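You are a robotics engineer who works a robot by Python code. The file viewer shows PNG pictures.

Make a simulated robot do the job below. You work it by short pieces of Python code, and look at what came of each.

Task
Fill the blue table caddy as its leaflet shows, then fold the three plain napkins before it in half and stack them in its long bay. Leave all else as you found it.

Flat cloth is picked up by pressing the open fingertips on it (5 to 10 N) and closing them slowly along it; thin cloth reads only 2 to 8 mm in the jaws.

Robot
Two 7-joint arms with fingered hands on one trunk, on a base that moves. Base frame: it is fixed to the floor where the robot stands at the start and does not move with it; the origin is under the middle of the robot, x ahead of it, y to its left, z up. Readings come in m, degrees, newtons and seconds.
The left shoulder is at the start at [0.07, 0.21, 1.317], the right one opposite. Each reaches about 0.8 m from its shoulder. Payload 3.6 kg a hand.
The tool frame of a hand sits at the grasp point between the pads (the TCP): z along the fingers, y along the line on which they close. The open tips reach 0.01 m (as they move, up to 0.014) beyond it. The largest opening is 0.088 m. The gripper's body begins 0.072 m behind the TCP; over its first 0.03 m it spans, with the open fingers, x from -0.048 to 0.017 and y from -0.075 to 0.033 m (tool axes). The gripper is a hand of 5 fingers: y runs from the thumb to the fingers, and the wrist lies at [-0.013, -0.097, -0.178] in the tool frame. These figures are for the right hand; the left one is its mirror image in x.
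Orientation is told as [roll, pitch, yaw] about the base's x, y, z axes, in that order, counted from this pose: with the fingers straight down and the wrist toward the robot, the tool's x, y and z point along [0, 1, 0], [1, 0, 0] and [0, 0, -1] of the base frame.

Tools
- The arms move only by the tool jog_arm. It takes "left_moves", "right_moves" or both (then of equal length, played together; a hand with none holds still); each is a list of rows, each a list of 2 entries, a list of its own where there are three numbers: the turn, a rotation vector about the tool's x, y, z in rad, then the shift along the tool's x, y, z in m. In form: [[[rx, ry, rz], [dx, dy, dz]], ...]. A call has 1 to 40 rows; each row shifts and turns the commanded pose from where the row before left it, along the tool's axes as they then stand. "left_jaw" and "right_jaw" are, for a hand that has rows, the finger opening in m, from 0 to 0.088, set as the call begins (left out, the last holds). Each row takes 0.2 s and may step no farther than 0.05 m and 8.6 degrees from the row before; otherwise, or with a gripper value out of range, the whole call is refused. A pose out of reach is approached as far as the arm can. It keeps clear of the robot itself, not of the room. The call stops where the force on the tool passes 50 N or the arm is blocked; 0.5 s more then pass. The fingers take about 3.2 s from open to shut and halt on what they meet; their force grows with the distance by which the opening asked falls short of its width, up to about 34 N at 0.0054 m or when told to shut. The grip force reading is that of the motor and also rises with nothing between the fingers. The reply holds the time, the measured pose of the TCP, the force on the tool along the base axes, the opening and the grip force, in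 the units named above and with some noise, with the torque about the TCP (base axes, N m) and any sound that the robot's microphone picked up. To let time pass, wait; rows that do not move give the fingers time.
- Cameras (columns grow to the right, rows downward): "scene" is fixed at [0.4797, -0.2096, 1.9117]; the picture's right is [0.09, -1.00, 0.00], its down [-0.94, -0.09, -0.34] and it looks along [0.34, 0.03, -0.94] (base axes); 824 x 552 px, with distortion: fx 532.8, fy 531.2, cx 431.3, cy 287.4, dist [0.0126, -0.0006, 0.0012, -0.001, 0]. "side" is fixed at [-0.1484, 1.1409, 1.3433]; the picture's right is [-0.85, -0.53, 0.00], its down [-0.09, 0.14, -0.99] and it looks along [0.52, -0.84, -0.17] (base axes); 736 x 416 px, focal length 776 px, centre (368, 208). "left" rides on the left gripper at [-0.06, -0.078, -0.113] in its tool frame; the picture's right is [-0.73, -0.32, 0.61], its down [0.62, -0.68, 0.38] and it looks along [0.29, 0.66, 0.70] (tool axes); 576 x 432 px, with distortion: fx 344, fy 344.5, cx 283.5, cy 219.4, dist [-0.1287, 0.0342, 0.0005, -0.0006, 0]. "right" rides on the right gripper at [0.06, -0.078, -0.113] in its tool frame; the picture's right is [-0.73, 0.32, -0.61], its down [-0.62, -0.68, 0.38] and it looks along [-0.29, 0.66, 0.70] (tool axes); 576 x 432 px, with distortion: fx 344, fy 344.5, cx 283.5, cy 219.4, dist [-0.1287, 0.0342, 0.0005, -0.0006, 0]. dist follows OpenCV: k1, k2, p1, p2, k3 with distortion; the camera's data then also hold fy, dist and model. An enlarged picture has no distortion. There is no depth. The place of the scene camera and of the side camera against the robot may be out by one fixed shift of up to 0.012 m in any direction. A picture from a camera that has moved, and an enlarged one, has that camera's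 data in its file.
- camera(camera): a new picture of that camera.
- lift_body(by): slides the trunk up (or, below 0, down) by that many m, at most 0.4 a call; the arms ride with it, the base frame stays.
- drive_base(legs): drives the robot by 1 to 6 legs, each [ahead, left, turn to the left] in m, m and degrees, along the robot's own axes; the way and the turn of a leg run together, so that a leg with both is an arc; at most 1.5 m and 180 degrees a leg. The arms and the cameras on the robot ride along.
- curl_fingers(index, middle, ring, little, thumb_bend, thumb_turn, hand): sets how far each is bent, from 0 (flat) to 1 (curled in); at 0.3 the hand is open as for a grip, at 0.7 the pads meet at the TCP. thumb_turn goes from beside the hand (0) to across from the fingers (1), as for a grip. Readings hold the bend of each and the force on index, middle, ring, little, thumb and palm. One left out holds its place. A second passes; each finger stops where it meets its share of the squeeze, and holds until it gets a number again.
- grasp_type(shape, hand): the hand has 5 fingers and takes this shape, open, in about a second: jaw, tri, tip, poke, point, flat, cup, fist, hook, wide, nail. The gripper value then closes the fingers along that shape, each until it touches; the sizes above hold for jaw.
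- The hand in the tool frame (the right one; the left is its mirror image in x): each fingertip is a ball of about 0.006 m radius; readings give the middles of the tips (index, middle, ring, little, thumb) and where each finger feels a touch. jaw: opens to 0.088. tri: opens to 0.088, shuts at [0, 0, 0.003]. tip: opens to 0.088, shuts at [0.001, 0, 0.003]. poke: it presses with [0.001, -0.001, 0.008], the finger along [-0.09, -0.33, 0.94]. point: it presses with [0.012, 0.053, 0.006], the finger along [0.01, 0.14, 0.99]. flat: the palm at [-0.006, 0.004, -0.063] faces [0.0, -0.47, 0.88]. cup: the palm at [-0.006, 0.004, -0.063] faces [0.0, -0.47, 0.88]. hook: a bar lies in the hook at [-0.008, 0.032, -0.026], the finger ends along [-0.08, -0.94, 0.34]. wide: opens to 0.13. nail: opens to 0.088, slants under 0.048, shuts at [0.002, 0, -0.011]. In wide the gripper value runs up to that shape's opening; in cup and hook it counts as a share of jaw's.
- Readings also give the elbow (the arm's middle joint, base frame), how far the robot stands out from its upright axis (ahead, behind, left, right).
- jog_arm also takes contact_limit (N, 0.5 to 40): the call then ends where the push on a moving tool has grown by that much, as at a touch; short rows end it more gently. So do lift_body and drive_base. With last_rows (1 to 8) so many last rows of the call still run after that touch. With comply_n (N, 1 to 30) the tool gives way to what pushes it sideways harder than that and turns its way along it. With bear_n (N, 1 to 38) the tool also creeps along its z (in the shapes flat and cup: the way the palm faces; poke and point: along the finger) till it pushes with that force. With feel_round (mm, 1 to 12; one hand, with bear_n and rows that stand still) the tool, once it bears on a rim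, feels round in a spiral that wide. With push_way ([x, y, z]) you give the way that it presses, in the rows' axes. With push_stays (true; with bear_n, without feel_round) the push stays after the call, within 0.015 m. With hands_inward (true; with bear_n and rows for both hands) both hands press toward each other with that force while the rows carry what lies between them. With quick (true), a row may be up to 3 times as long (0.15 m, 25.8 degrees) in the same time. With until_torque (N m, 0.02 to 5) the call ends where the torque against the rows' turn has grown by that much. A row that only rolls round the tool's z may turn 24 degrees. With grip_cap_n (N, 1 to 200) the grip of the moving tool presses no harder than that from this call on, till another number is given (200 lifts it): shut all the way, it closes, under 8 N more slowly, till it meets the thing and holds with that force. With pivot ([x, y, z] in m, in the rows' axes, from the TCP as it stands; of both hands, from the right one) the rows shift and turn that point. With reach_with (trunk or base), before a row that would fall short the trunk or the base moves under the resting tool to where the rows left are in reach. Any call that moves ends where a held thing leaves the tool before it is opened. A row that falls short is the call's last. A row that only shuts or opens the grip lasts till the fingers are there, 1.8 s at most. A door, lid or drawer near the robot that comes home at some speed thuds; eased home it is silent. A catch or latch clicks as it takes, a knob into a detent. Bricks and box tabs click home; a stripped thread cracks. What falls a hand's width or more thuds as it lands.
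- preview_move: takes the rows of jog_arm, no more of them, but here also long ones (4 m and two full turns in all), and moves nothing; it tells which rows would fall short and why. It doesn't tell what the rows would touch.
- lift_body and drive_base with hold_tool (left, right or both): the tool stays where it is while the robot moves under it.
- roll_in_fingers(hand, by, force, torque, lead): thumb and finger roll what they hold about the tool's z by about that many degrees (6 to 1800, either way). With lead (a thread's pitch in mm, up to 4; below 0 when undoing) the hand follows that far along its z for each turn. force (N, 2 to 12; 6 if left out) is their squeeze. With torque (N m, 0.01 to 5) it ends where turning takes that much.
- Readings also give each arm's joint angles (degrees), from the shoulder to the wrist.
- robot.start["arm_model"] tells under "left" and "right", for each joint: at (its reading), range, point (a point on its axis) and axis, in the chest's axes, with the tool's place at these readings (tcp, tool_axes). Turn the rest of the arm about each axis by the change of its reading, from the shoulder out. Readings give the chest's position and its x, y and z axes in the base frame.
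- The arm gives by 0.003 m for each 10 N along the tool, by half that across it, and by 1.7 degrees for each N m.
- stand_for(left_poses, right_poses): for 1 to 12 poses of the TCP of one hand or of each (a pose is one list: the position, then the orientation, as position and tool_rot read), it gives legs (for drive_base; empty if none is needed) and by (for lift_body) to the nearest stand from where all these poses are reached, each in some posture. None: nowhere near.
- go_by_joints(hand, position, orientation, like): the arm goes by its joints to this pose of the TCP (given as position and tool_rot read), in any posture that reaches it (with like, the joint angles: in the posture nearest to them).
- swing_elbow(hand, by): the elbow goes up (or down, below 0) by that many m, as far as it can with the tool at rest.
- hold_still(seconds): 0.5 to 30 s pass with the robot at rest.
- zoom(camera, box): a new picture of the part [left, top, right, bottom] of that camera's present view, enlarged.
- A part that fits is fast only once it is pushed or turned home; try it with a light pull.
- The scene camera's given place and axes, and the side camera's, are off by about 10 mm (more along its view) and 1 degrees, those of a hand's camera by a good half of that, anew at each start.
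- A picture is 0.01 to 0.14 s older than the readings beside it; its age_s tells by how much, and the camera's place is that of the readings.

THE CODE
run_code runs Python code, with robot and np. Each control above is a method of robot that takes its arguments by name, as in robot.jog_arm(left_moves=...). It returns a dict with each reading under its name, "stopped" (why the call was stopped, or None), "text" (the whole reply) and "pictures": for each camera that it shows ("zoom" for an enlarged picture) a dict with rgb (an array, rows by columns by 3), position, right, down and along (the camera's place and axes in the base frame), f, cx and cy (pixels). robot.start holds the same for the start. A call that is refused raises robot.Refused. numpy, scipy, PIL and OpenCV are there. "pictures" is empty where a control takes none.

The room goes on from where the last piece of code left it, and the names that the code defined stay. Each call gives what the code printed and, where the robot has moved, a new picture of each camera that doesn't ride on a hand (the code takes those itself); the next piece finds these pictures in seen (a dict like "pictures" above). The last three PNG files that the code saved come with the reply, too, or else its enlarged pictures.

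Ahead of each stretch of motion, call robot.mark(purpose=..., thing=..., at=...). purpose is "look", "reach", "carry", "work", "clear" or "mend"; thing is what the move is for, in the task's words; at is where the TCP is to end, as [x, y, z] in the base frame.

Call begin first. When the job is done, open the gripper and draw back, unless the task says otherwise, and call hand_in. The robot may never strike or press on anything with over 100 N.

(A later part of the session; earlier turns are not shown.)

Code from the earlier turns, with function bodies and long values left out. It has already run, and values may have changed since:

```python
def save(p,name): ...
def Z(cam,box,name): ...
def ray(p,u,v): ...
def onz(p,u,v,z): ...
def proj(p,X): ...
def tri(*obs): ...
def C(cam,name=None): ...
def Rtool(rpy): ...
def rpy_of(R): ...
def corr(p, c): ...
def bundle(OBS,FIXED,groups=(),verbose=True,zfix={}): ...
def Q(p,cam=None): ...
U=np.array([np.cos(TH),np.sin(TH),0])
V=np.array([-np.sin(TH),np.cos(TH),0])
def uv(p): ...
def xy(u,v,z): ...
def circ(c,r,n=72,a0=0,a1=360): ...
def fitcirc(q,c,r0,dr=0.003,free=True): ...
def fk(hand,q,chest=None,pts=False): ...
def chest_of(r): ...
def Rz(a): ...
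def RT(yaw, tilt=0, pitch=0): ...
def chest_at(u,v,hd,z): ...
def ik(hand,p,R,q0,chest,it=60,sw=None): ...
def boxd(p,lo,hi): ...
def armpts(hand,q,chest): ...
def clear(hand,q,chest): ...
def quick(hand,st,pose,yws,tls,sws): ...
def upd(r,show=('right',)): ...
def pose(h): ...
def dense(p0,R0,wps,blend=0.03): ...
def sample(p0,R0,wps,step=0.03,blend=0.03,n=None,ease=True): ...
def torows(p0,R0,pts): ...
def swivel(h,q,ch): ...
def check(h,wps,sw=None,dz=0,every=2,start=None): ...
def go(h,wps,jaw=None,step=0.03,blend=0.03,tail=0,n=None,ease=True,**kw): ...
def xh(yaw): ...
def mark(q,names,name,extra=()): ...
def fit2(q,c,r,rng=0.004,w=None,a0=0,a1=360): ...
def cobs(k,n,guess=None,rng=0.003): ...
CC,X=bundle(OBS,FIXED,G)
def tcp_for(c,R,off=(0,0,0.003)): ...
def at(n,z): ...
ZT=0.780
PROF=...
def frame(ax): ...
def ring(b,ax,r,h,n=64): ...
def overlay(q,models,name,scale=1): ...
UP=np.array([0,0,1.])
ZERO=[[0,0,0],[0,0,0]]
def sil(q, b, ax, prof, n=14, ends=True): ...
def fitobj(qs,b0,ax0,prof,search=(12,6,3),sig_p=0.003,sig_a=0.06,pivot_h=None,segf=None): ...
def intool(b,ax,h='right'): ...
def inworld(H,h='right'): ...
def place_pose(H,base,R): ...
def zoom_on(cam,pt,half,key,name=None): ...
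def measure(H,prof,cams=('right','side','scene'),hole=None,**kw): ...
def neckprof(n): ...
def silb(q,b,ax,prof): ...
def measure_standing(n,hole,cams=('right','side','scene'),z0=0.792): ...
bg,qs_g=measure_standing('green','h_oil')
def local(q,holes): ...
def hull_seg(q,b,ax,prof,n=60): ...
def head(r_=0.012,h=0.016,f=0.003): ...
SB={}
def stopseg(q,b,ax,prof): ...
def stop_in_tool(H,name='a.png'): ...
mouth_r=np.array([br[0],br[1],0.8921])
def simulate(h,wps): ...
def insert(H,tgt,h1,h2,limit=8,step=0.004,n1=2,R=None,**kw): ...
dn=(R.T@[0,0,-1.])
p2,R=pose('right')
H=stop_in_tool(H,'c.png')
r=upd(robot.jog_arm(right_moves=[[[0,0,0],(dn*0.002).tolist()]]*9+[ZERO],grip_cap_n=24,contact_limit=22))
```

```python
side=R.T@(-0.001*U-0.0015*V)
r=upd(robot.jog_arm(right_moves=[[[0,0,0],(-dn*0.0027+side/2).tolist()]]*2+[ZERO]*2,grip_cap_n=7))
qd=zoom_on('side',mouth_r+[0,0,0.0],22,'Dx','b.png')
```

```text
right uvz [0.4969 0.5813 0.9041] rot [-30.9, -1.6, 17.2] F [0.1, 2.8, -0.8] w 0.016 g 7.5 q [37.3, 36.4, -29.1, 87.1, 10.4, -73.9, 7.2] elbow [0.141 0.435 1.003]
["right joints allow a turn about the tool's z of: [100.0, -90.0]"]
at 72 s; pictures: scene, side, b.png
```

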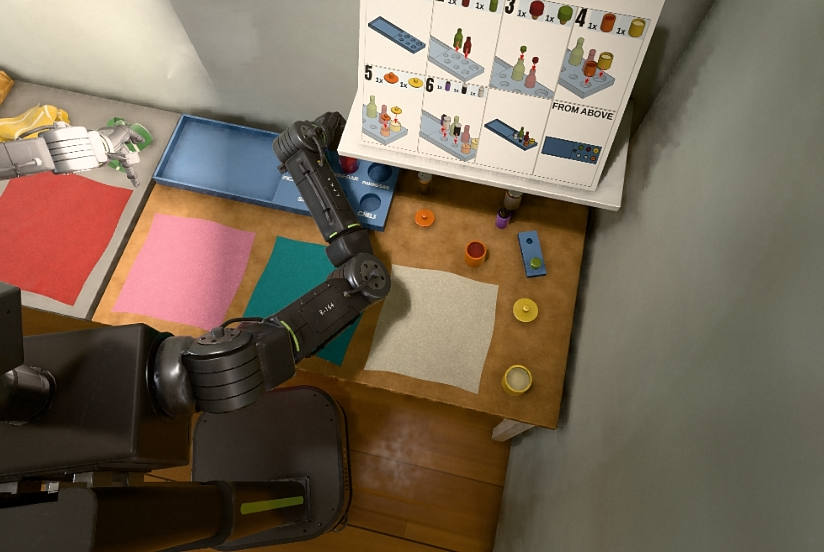

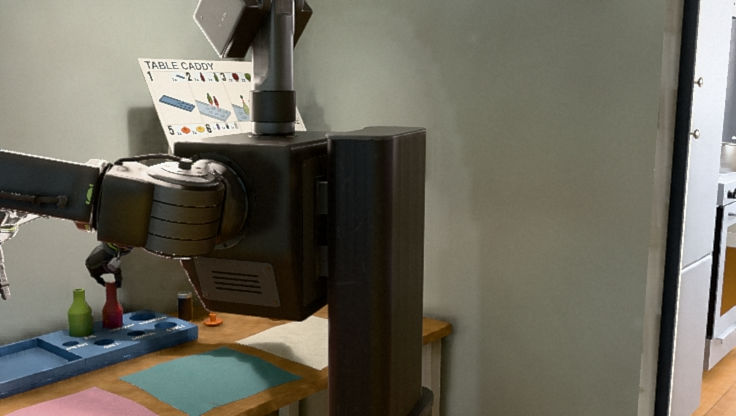

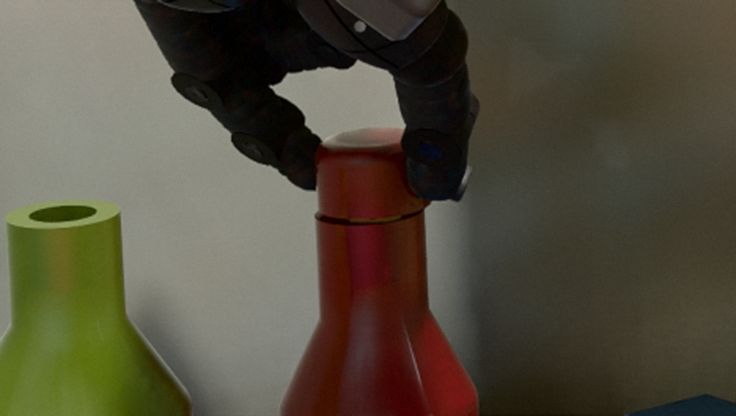

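```python
r=upd(robot.jog_arm(right_moves=[[[0,0,0],(dn*0.0016).tolist()]]*2))
robot.mark(purpose='clear',thing='red stopper',at=(pose('right')[0]+[0,0,0.025]).tolist())
r=upd(robot.jog_arm(right_moves=[ZERO],right_jaw=0.04))
qd=zoom_on('side',mouth_r+[0,0,0.0],22,'Dx','b.png')
p,R=pose('right')
Rs=RT(20,-30)
c=SB['gstop',0.0124][0].copy(); c[2]=0.8052; gs=tcp_for(c,Rs,(0,0,0.0027))
W=[(p+0.01*xh(25)+[0,0,0.021],RT(30,-33)),(xy(0.40,0.57,0.92),RT(44,-33)),(xy(0.32,0.42,0.895),RT(38,-30)),(xy(0.33,0.16,0.86),Rs),(gs+0.006*xh(20)+[0,0,0.02],Rs),(gs,Rs)]
check('right',W,every=3)
```

```text
right uvz [0.4972 0.581  0.9024] rot [-30.9, -1.6, 17.2] F [-0.2, 3.2, 1.2] w 0.017 g 7.2 q [37.2, 36.4, -29.1, 86.8, 10.3, -73.5, 7.2] elbow [0.141 0.435 1.003]
["right joints allow a turn about the tool's z of: [100.0, -90.0]"]
right uvz [0.4963 0.581  0.9007] rot [-30.9, -1.6, 17.2] F [0.1, 2.5, -0.7] w 0.039 g 0.1 q [37.0, 36.4, -29.1, 86.9, 10.1, -73.5, 7.4] elbow [0.14  0.435 1.002]
["right joints allow a turn about the tool's z of: [100.0, -90.0]"]
0 [0.495 0.584 0.908] e0.000 [ 38.  37. -30.  87.  11. -74.   6.] sw48 {'shelf': (0.038, 'fore'), 'wall': (0.096, 'flange')}
3 [0.431 0.577 0.921] e0.000 [ 27.  47. -26. 107.  20. -74.   1.] sw55 {'shelf': (0.03, 'wrist'), 'wall': (0.162, 'flange')}
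6 [0.374 0.522 0.912] e0.000 [  7.  63. -16. 120.  26. -65.   7.] sw70 {'shelf': (0.045, 'wrist'), 'wall': (0.218, 'flange')}
9 [0.334 0.446 0.899] e0.000 [-38.  75.  18. 124.  28. -51.  18.] sw90 {'shelf': (0.081, 'flange'), 'wall': (0.193, 'elbow')}
12 [0.322 0.364 0.887] e0.000 [-52.  64.  36. 119.  35. -46.   3.] sw86 {'shelf': (0.097, 'flange'), 'wall': (0.188, 'elbow')}
15 [0.325 0.277 0.876] e0.000 [-56.  61.  43. 108.  43. -38.  -6.] sw88 {'shelf': (0.098, 'wrist'), 'wall': (0.186, 'elbow')}
18 [0.329 0.191 0.864] e0.000 [-59.  64.  45.  93.  54. -30. -14.] sw93 {'shelf': (0.098, 'wrist'), 'wall': (0.183, 'elbow')}
21 [0.346 0.115 0.831] e0.000 [-57.  76.  28.  68.  92. -14. -42.] sw111 {'shelf': (0.105, 'wrist'), 'wall': (0.116, 'flange')}
23 [0.35  0.103 0.808] e0.000 [-36.  74.  10.  59. 106. -15. -60.] sw108 {'shelf': (0.12, 'wrist'), 'wall': (0.104, 'flange')}
every row is in reach
right fingertips at the last pose, as now bent (base frame): [[0.982, -0.399, 0.804], [0.951, -0.39, 0.846], [0.95, -0.399, 0.859], [0.951, -0.405, 0.868], [0.93, -0.41, 0.805]]
at 74 s; pictures: scene, side, b.png
```

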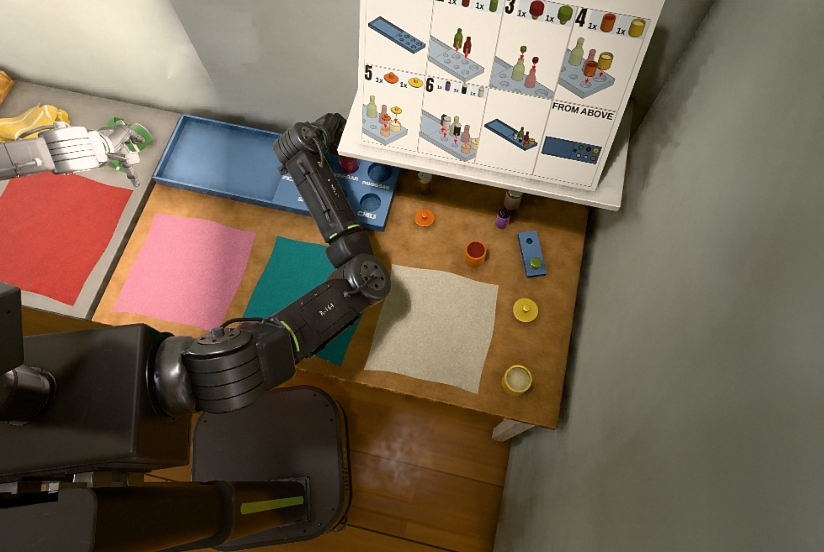

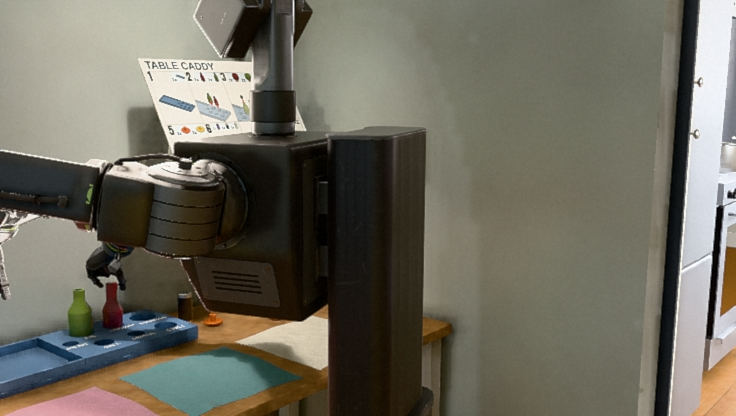

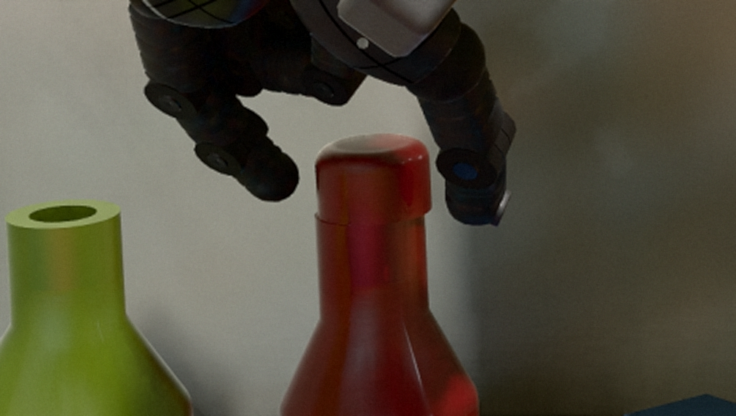

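```python
robot.mark(purpose='reach',thing='green stopper',at=gs.tolist())
W[0]=(p+0.014*xh(25)+[0,0,0.027],RT(30,-33))
r=go('right',W[:-1],step=0.033,blend=0.02)
r=go('right',W[-1:],n=3,ease=False)
q=zoom_on('right',c,60,'Rx'); b,ax=fitobj([q],SB['gstop',0.0124][0],UP,PROF['stop'],search=(8,4,2),sig_p=0.0005,sig_a=0.0001,segf=hull_seg)
p,R=pose('right'); print('centre in tool',R.T@(b+0.008*UP-p))
overlay(q,[(b,ax,PROF['stop'])],'a.png',2)
```

```text
right uvz [0.3487 0.1078 0.8277] rot [-29.8, -0.1, 12.4] F [0.0, 2.5, 0.0] w 0.039 g 0.0 q [-37.4, 66.0, 28.3, 65.2, 81.4, -25.8, -49.2] elbow [-0.029  0.251  1.086]
["right joints allow a turn about the tool's z of: [0.0, -50.0]"]
  err mm [ 0.6 -0.6  0.2] deg 0.2 sw 90 shelf (np.float64(0.106), 'wrist') chest z 1.1904
right uvz [0.3507 0.1033 0.8082] rot [-30.2, 0.0, 12.4] F [0.1, 2.3, 0.3] w 0.039 g 0.1 q [-30.2, 65.0, 21.9, 60.3, 84.0, -24.4, -54.7] elbow [-0.019  0.257  1.074]
["right joints allow a turn about the tool's z of: [0.0, -40.0]"]
  err mm [0.5 0.5 0.7] deg 0.2 sw 88 shelf (np.float64(0.12), 'wrist') chest z 1.1904
fit: base uvz [0.3505 0.1011 0.796 ] tilt(u,v) deg [ 0. -0.] shift mm [-0.2 -0.5 -0.3] med res 0.48
centre in tool [ 0.0003 -0.001   0.0046]
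at 80 s; pictures: scene, side, a.png
```

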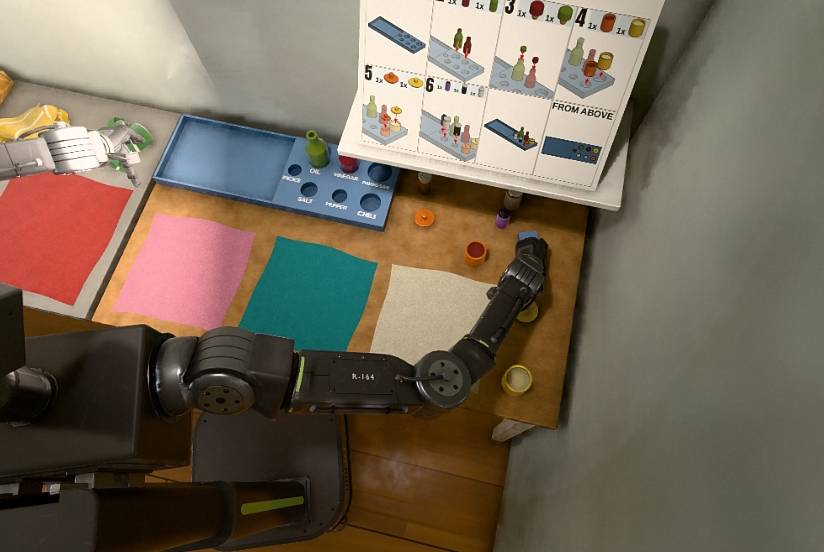

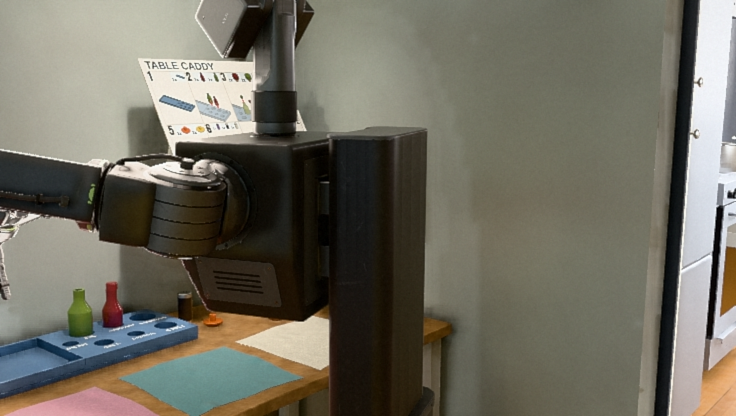

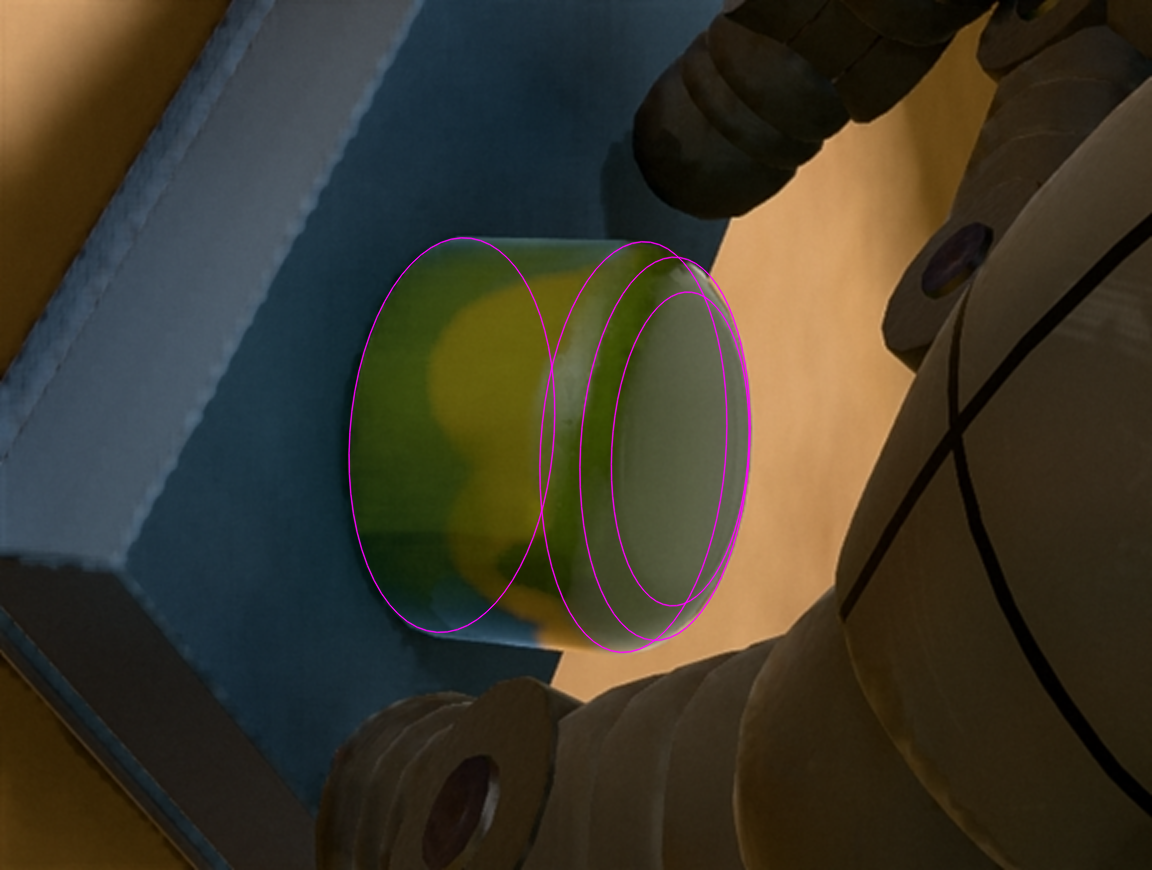

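```python
r=upd(robot.jog_arm(right_moves=[[[0,0,0],[0,0,0.001]],ZERO,ZERO,ZERO],right_jaw=0.0,grip_cap_n=8)); print(r['right_fingertips'],r['right_finger forces'])
H=stop_in_tool(intool(b,ax))
mouth_g=np.array([bg[0],bg[1],0.9073])
p,R=pose('right')
pf,Rf=place_pose(H,mouth_g+[0,0,0.0175],RT(35,-30)); print(uv(pf),rpy_of(Rf))
W=[(p+[0,0,0.03],R),(xy(0.335,0.17,0.875),RT(25,-30)),(xy(0.335,0.40,0.905),RT(35,-30)),(xy(0.385,0.58,0.922),RT(48,-32)),(xy(0.45,0.635,0.938),RT(44,-31)),(pf,Rf)]
```

```text
right uvz [0.3512 0.1023 0.8066] rot [-30.2, 0.0, 12.3] F [-0.1, 2.6, -0.2] w 0.0182 g 7.7 q [-29.2, 64.9, 21.3, 59.5, 84.5, -24.5, -55.7] elbow [-0.018  0.258  1.072]
["right joints allow a turn about the tool's z of: [0.0, -40.0]"]
[[0.0012, 0.0138, 0.0039], [-0.0068, -0.0028, -0.0433], [-0.0211, -0.0053, -0.0487], [-0.0305, -0.0074, -0.054], [-0.0003, -0.0173, 0.0017]] [6.7, 0.0, 0.0, 0.0, 6.7, 0.1]
fit: base uvz [0.3496 0.1018 0.796 ] tilt(u,v) deg [0.75 0.24] shift mm [-0.6  0.9  0. ] med res 0.16
centre in tool [ 0.0014 -0.0015  0.0021] [-0.5035  0.0137 -0.8639]
[0.4996 0.6559 0.9354] [-30.2343  -0.7848  27.3016]
at 81 s; pictures: scene, side, a.png
```

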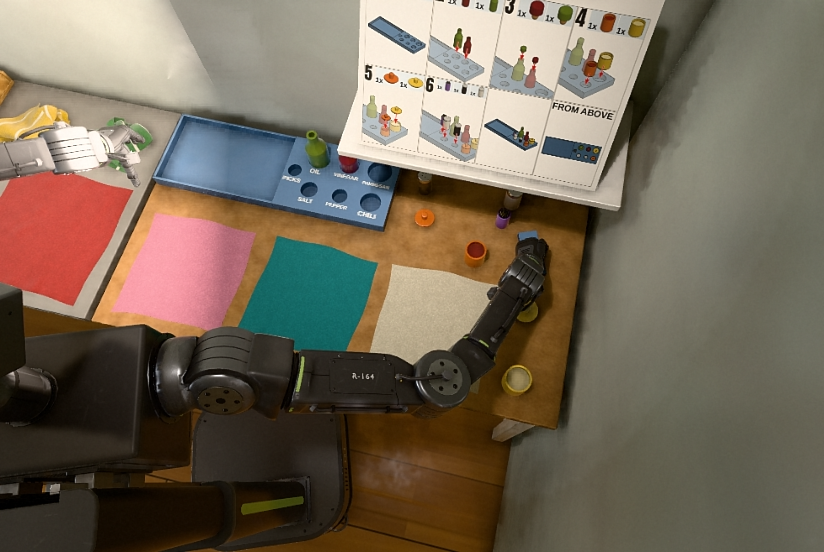

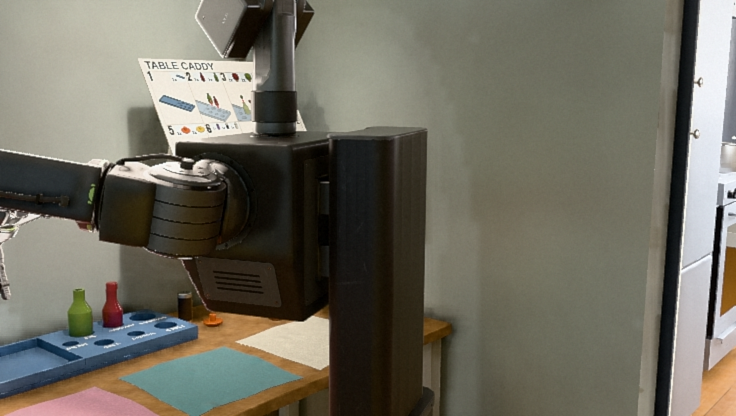

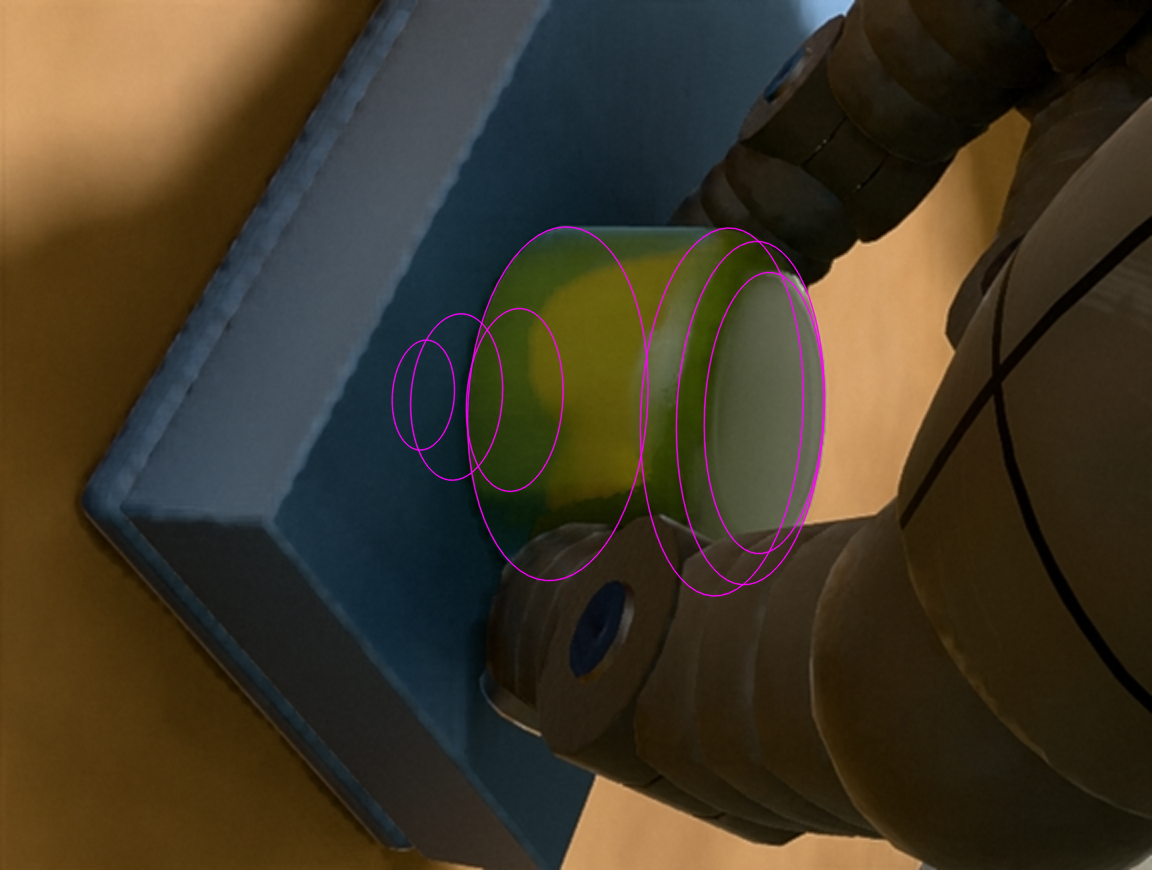

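```python
robot.mark(purpose='carry',thing='green stopper',at=(pf+[0,0,-0.0175]).tolist())
W[0]=(p+[0,0,0.036],R)
r=go('right',W[:3],step=0.03,blend=0.02)
s=simulate('right',W[3:]); print(s)
if s[0]>0.015 and s[1]<65:
    r=go('right',W[3:],step=0.028)
    H=stop_in_tool(H)
    f2,rr,sc=fit2(Q('Ry'),mouth_g,0.007,0.002); print('mouth',((uv(f2)-uv(mouth_g))*1000).round(1),rr,sc)
    f,rr,sc=fit2(Q('Ry'),mouth_g,0.0119,0.002); print('mouth',((uv(f)-uv(mouth_g))*1000).round(1),rr,sc)
    qd=zoom_on('side',mouth_g+[0,0,0.012],22,'Dx')
    overlay(qd,[(*inworld(H),PROF['stopfull']+PROF['stop']),(mouth_g,UP,[(0.0119,0)])],'b.png')
```

```text
right uvz [0.3348 0.3998 0.9049] rot [-29.8, 0.4, 27.0] F [0.4, 2.6, -0.2] w 0.0177 g 8.2 q [-33.9, 60.0, 26.9, 122.1, 34.6, -57.5, -1.5] elbow [-0.042  0.26   1.059]
["right joints allow a turn about the tool's z of: [120.0, -220.0]"]
  err mm [-0.2 -0.2 -0.1] deg 0.5 sw 73 shelf (np.float64(0.075), 'flange') chest z 1.191
(np.float64(0.041), np.float64(43.631541690421145), np.float64(6.444824676558376e-05), array([ 45.,  30., -32.,  84.,  14., -75.,  -1.]))
right uvz [0.4983 0.6574 0.9357] rot [-30.4, -1.0, 27.6] F [0.0, 2.3, -1.0] w 0.018 g 8.0 q [43.5, 29.7, -31.0, 86.0, 13.1, -75.7, -1.2] elbow [0.16  0.476 1.01 ]
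["right joints allow a turn about the tool's z of: [100.0, -80.0]"]
  err mm [-1.3  1.5  0.3] deg 0.4 sw 43 shelf (np.float64(0.055), 'fore') chest z 1.191
fit: base uvz [0.4963 0.6559 0.9259] tilt(u,v) deg [0.83 1.38] shift mm [-0.7 -0.5  0.7] med res 0.14
centre in tool [ 0.0009 -0.0023  0.0016] [-0.4957  0.0432 -0.8674]
mouth [-0.7 -0.3  0. ] 0.007058900044565418 1.513602545141651
mouth [-0.7 -0.3  0. ] 0.011962611320073004 1.7011248120009754
at 89 s; pictures: scene, side, a.png, b.png
```

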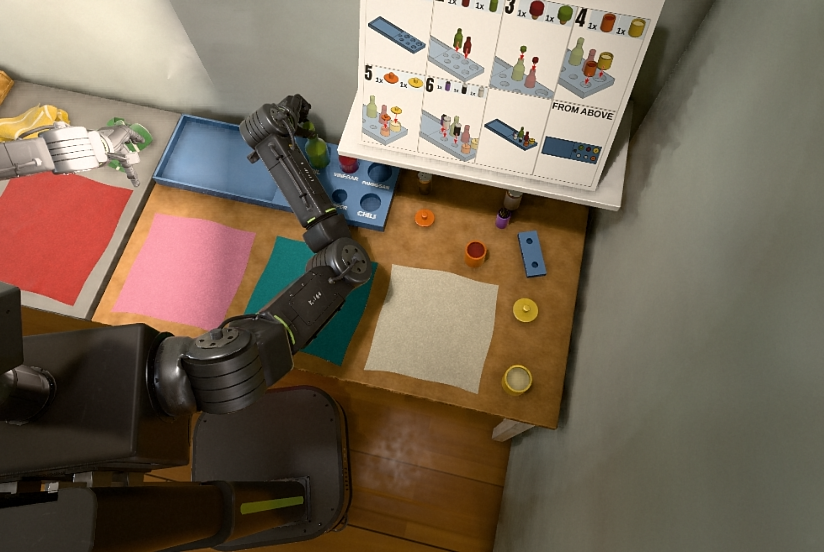

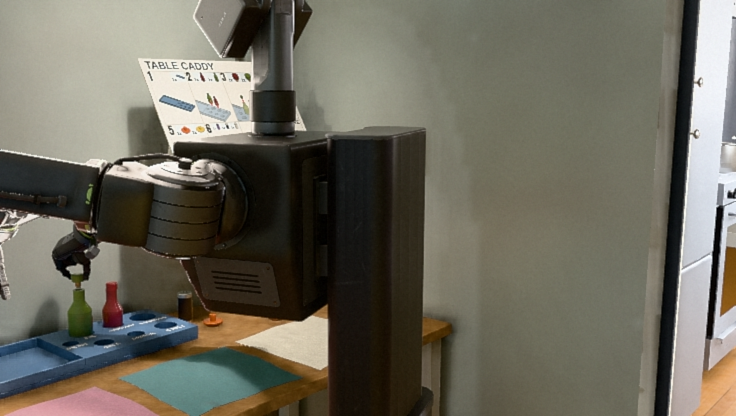

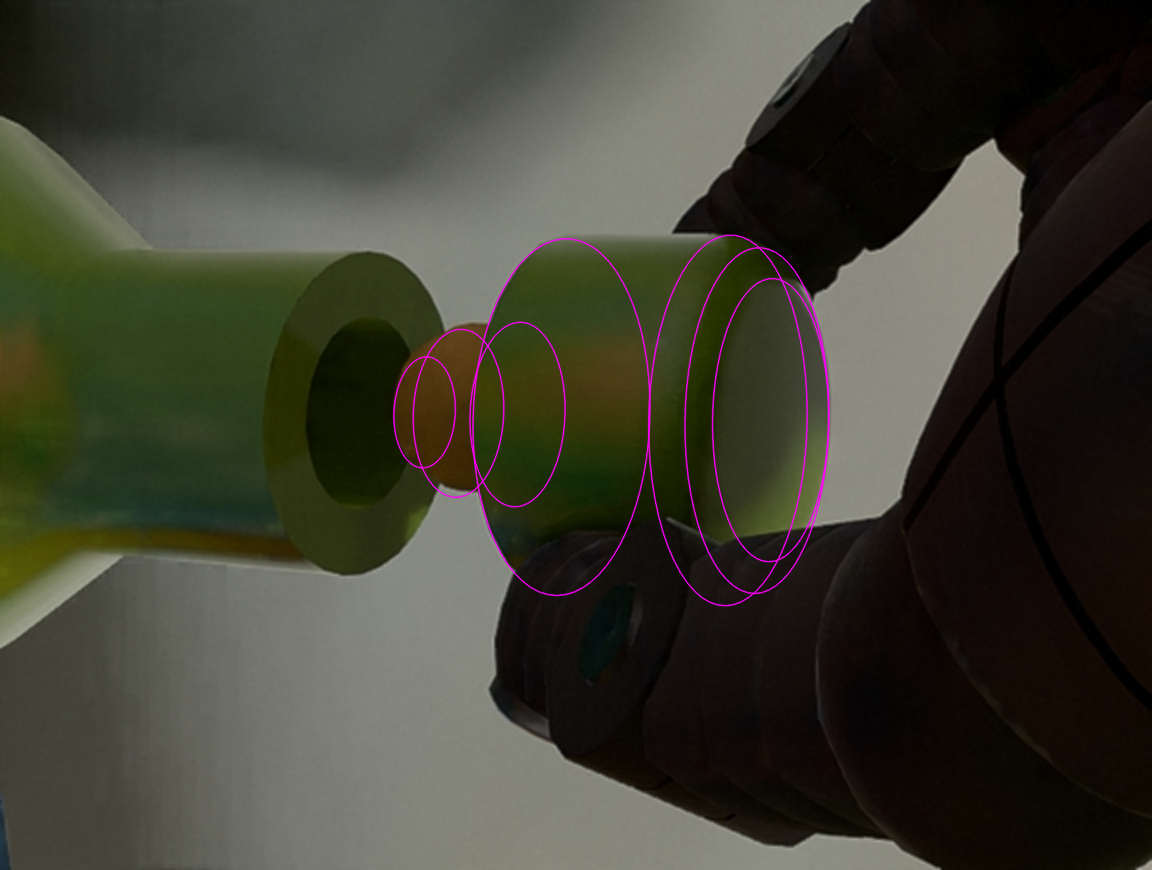

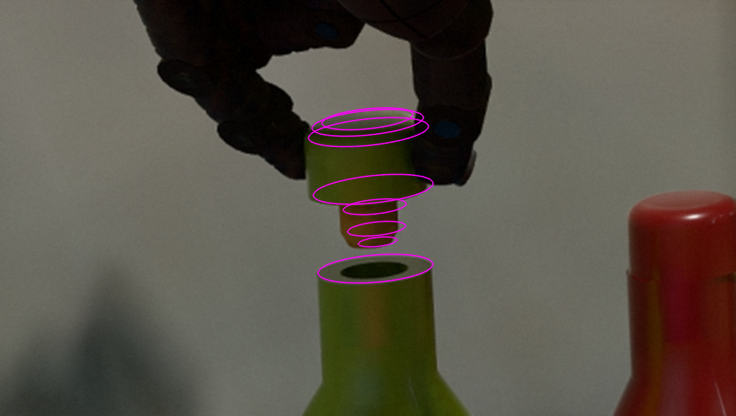

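```python
b,ax=inworld(H); ax2=(ax+UP)/np.linalg.norm(ax+UP)
H=intool(b+(1.1*U-0.4*V-0.6*UP)*1e-3,ax2)
robot.mark(purpose='work',thing='green stopper',at=(mouth_g+[0,0,0.011]).tolist())
r=insert(H,f2,0.0145,-0.005,limit=9,n1=1)
H=stop_in_tool(H)
qd=zoom_on('side',mouth_g+[0,0,0.0],22,'Dx','b.png')
```

```text
right uvz [0.4982 0.6566 0.9159] rot [-30.2, -1.8, 27.5] F [1.4, 2.1, 7.1] w 0.017 g 8.3 q [41.4, 29.5, -31.0, 84.8, 11.9, -72.2, -0.1] elbow [0.154 0.475 1.002]
["right joints allow a turn about the tool's z of: [100.0, -80.0]"]
held base - target mm [-0.2 -0.1 -1.9]
fit: base uvz [0.4984 0.6551 0.9064] tilt(u,v) deg [0.29 1.17] shift mm [1.1 0.4 1. ] med res 0.19
centre in tool [-0.0003 -0.0006  0.0018] [-0.4905  0.0474 -0.8702]
at 90 s; pictures: scene, side, a.png, b.png
```

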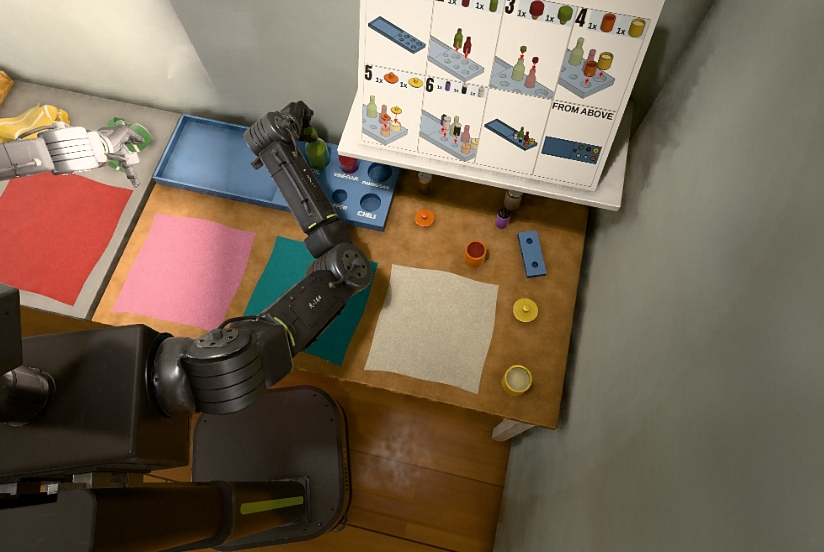

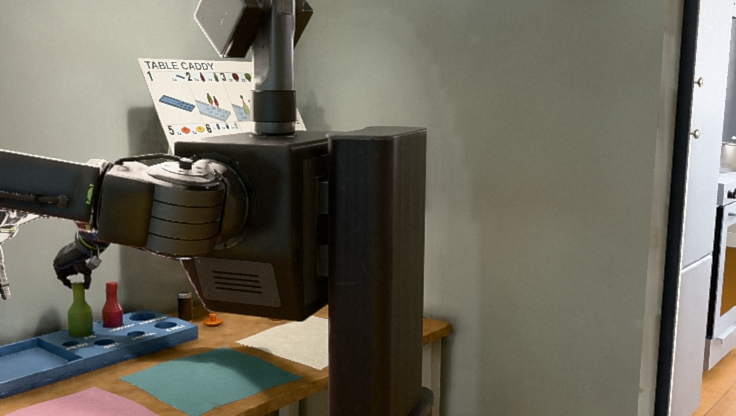

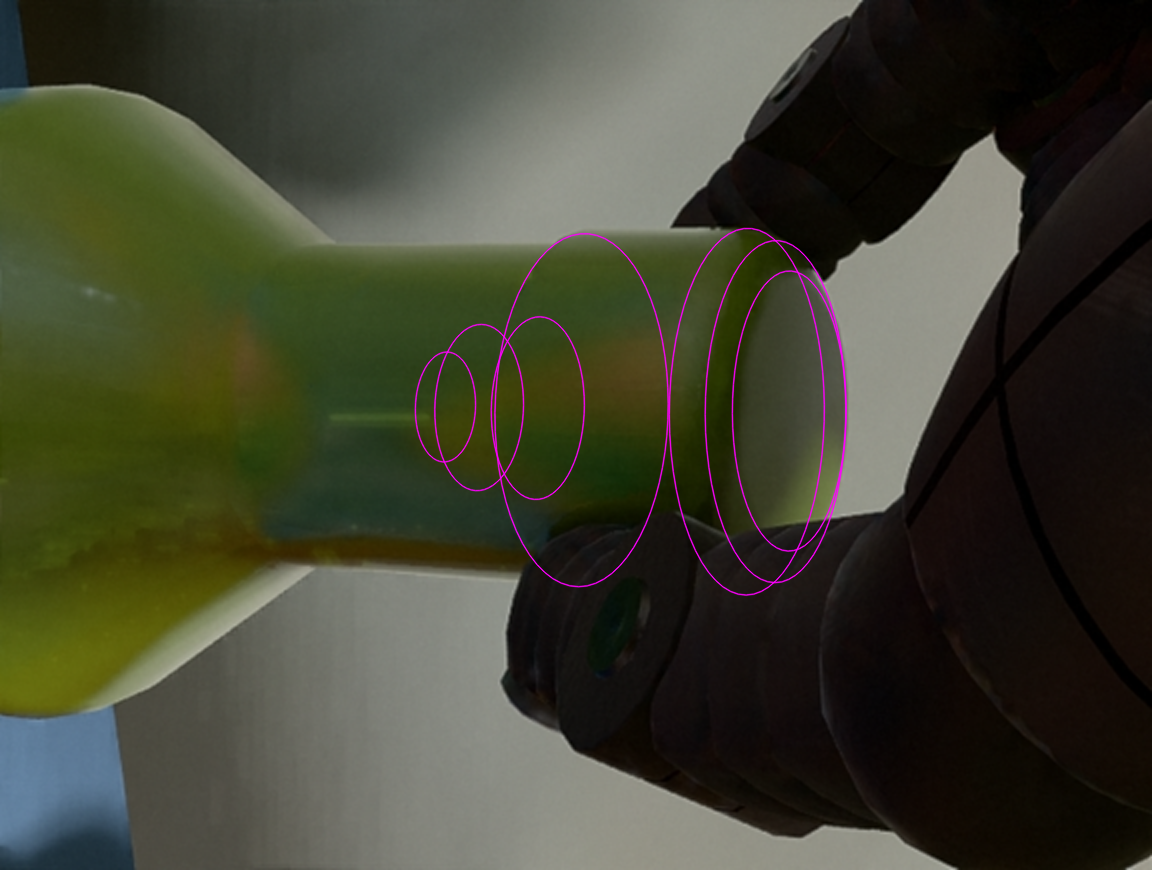

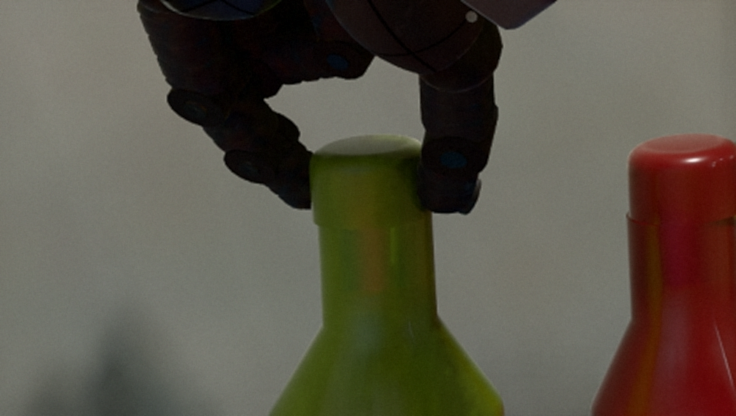

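```python
p,R=pose('right'); dn=R.T@[0,0,-1.]
robot.mark(purpose='clear',thing='green stopper',at=(p+[0,0,0.028]).tolist())
r=upd(robot.jog_arm(right_moves=[[[0,0,0],(-dn*0.003).tolist()],ZERO,ZERO],right_jaw=0.04))
p,R=pose('right')
Ry=RT(-25,0); gy=tcp_for(at('ypot_top',0.817),Ry)
W=[(p+0.012*xh(35)+[0,0,0.025],RT(40,-32)),(xy(0.39,0.60,0.93),RT(52,-32)),(xy(0.27,0.40,0.90),RT(25,-18)),(xy(0.12,0.16,0.875),RT(-18,-3)),(gy+[0,0,0.045],Ry)]
check('right',W+[(gy,Ry)],every=3)
```

```text
right uvz [0.4987 0.6562 0.9158] rot [-30.1, -1.6, 27.6] F [0.4, 2.2, -0.3] w 0.0375 g 0.1 q [41.5, 29.6, -30.9, 84.9, 12.1, -72.5, -0.3] elbow [0.154 0.474 1.002]
["right joints allow a turn about the tool's z of: [100.0, -80.0]"]
0 [0.496 0.659 0.924] e0.000 [ 42.  30. -31.  85.  13. -73.  -2.] sw43 {'shelf': (0.06, 'fore'), 'wall': (0.096, 'flange')}
3 [0.442 0.633 0.935] e0.000 [ 33.  40. -28. 104.  21. -75.  -6.] sw49 {'shelf': (0.048, 'fore'), 'wall': (0.151, 'flange')}
6 [0.377 0.578 0.927] e0.000 [ 15.  54. -19. 120.  29. -71.  -2.] sw60 {'shelf': (0.044, 'wrist'), 'wall': (0.214, 'flange')}
9 [0.332 0.503 0.915] e0.000 [-12.  66.   2. 127.  32. -64.  12.] sw73 {'shelf': (0.065, 'flange'), 'wall': (0.219, 'elbow')}
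12 [0.287 0.428 0.904] e0.000 [-40.  58.  31. 130.  37. -62.  10.] sw74 {'shelf': (0.099, 'flange'), 'wall': (0.203, 'elbow')}
15 [0.241 0.354 0.895] e0.000 [-51.  44.  47. 130.  43. -61.   4.] sw71 {'shelf': (0.139, 'flange'), 'wall': (0.217, 'elbow')}
18 [0.195 0.28  0.887] e0.000 [-57.  33.  58. 126.  50. -58.   1.] sw71 {'shelf': (0.182, 'flange'), 'wall': (0.237, 'elbow')}
21 [0.149 0.206 0.88 ] e0.000 [-60.  27.  65. 117.  57. -56.  -1.] sw72 {'shelf': (0.225, 'flange'), 'wall': (0.188, 'flange')}
24 [0.1   0.133 0.871] e0.000 [-61.  25.  71. 105.  66. -54.  -6.] sw73 {'shelf': (0.272, 'flange'), 'wall': (0.117, 'flange')}
27 [0.076 0.099 0.829] e0.000 [-58.  24.  69.  93.  69. -50. -14.] sw73 {'shelf': (0.312, 'flange'), 'wall': (0.083, 'flange')}
28 [0.076 0.099 0.82 ] e0.000 [-57.  24.  68.  92.  69. -49. -15.] sw73 {'shelf': (0.316, 'flange'), 'wall': (0.083, 'flange')}
every row is in reach
right fingertips at the last pose, as now bent (base frame): [[0.705, -0.383, 0.815], [0.677, -0.374, 0.861], [0.667, -0.384, 0.868], [0.661, -0.392, 0.872], [0.66, -0.354, 0.815]]
at 92 s; pictures: scene, side
```

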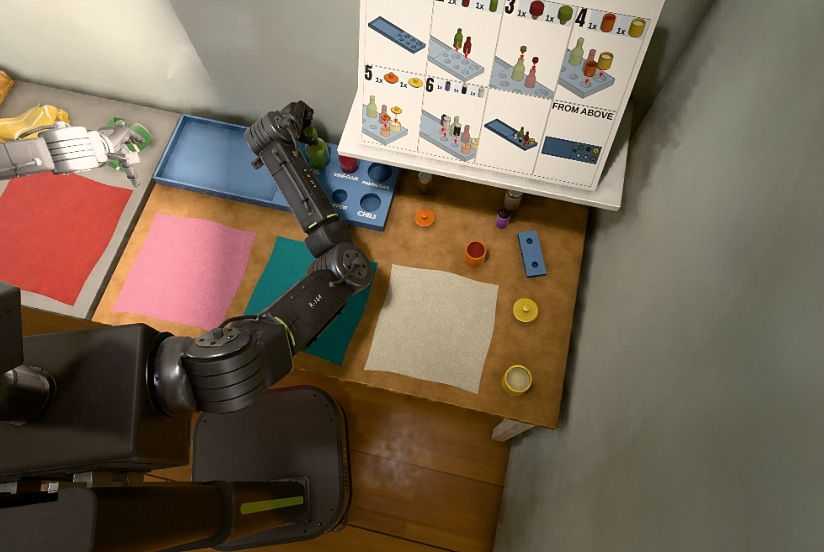

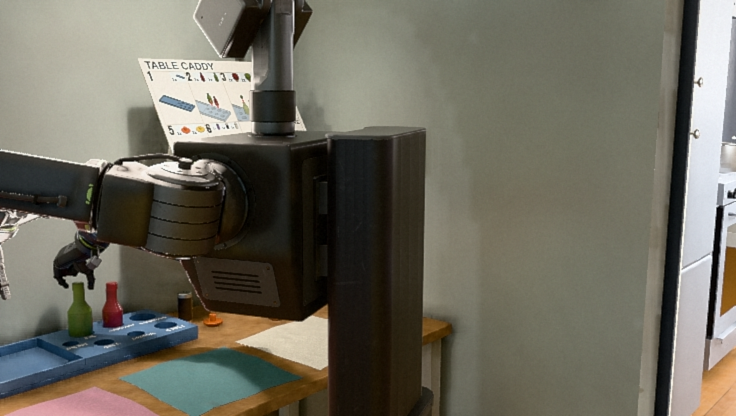

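```python
robot.mark(purpose='reach',thing='yellow parmesan pot',at=gy.tolist())
r=go('right',W,step=0.035,blend=0.02)
r=upd(robot.grasp_type(shape='tri',hand='right'))
q=zoom_on('right',at('ypot_top',0.81),100,'Rx')
b,ax=fitobj([q],at('ypot_top',ZT),UP,PROF['ypot'],search=(10,5,3),sig_p=0.0005,sig_a=0.0001)
f,rr,sc=fit2(q,X['ypot_top'],0.0277,0.003); print(((uv(f)-uv(X['ypot_top']))*1000).round(1),rr,sc)
overlay(q,[(b,ax,PROF['ypot'])],'a.png',2)
```

```text
right uvz [0.0753 0.0987 0.8642] rot [0.1, 0.1, -32.8] F [0.3, 0.5, 0.1] w 0.0395 g 0.1 q [-49.3, 21.8, 79.2, 97.7, 63.5, -64.4, -16.5] elbow [-0.225  0.333  1.009]
["right joints allow a turn about the tool's z of: [50.0, -60.0]"]
  err mm [-0.4  0.2 -0.8] deg 0.2 sw 57 shelf (np.float64(0.3), 'flange') chest z 1.1917
right uvz [0.0753 0.099  0.8633] rot [0.1, 0.1, -32.7] F [0.4, 0.6, 0.5] w 0.085 g 0.1 q [-49.3, 21.7, 79.1, 97.7, 63.4, -64.4, -16.5] elbow [-0.226  0.334  1.009]
fit: base uvz [0.0762 0.1    0.78  ] tilt(u,v) deg [-0.  0.] shift mm [0.7 1.4 0. ] med res 0.34
[0.5 1.5 0. ] 0.02774798894214625 1.504939192304684
at 98 s; pictures: scene, side, a.png
```

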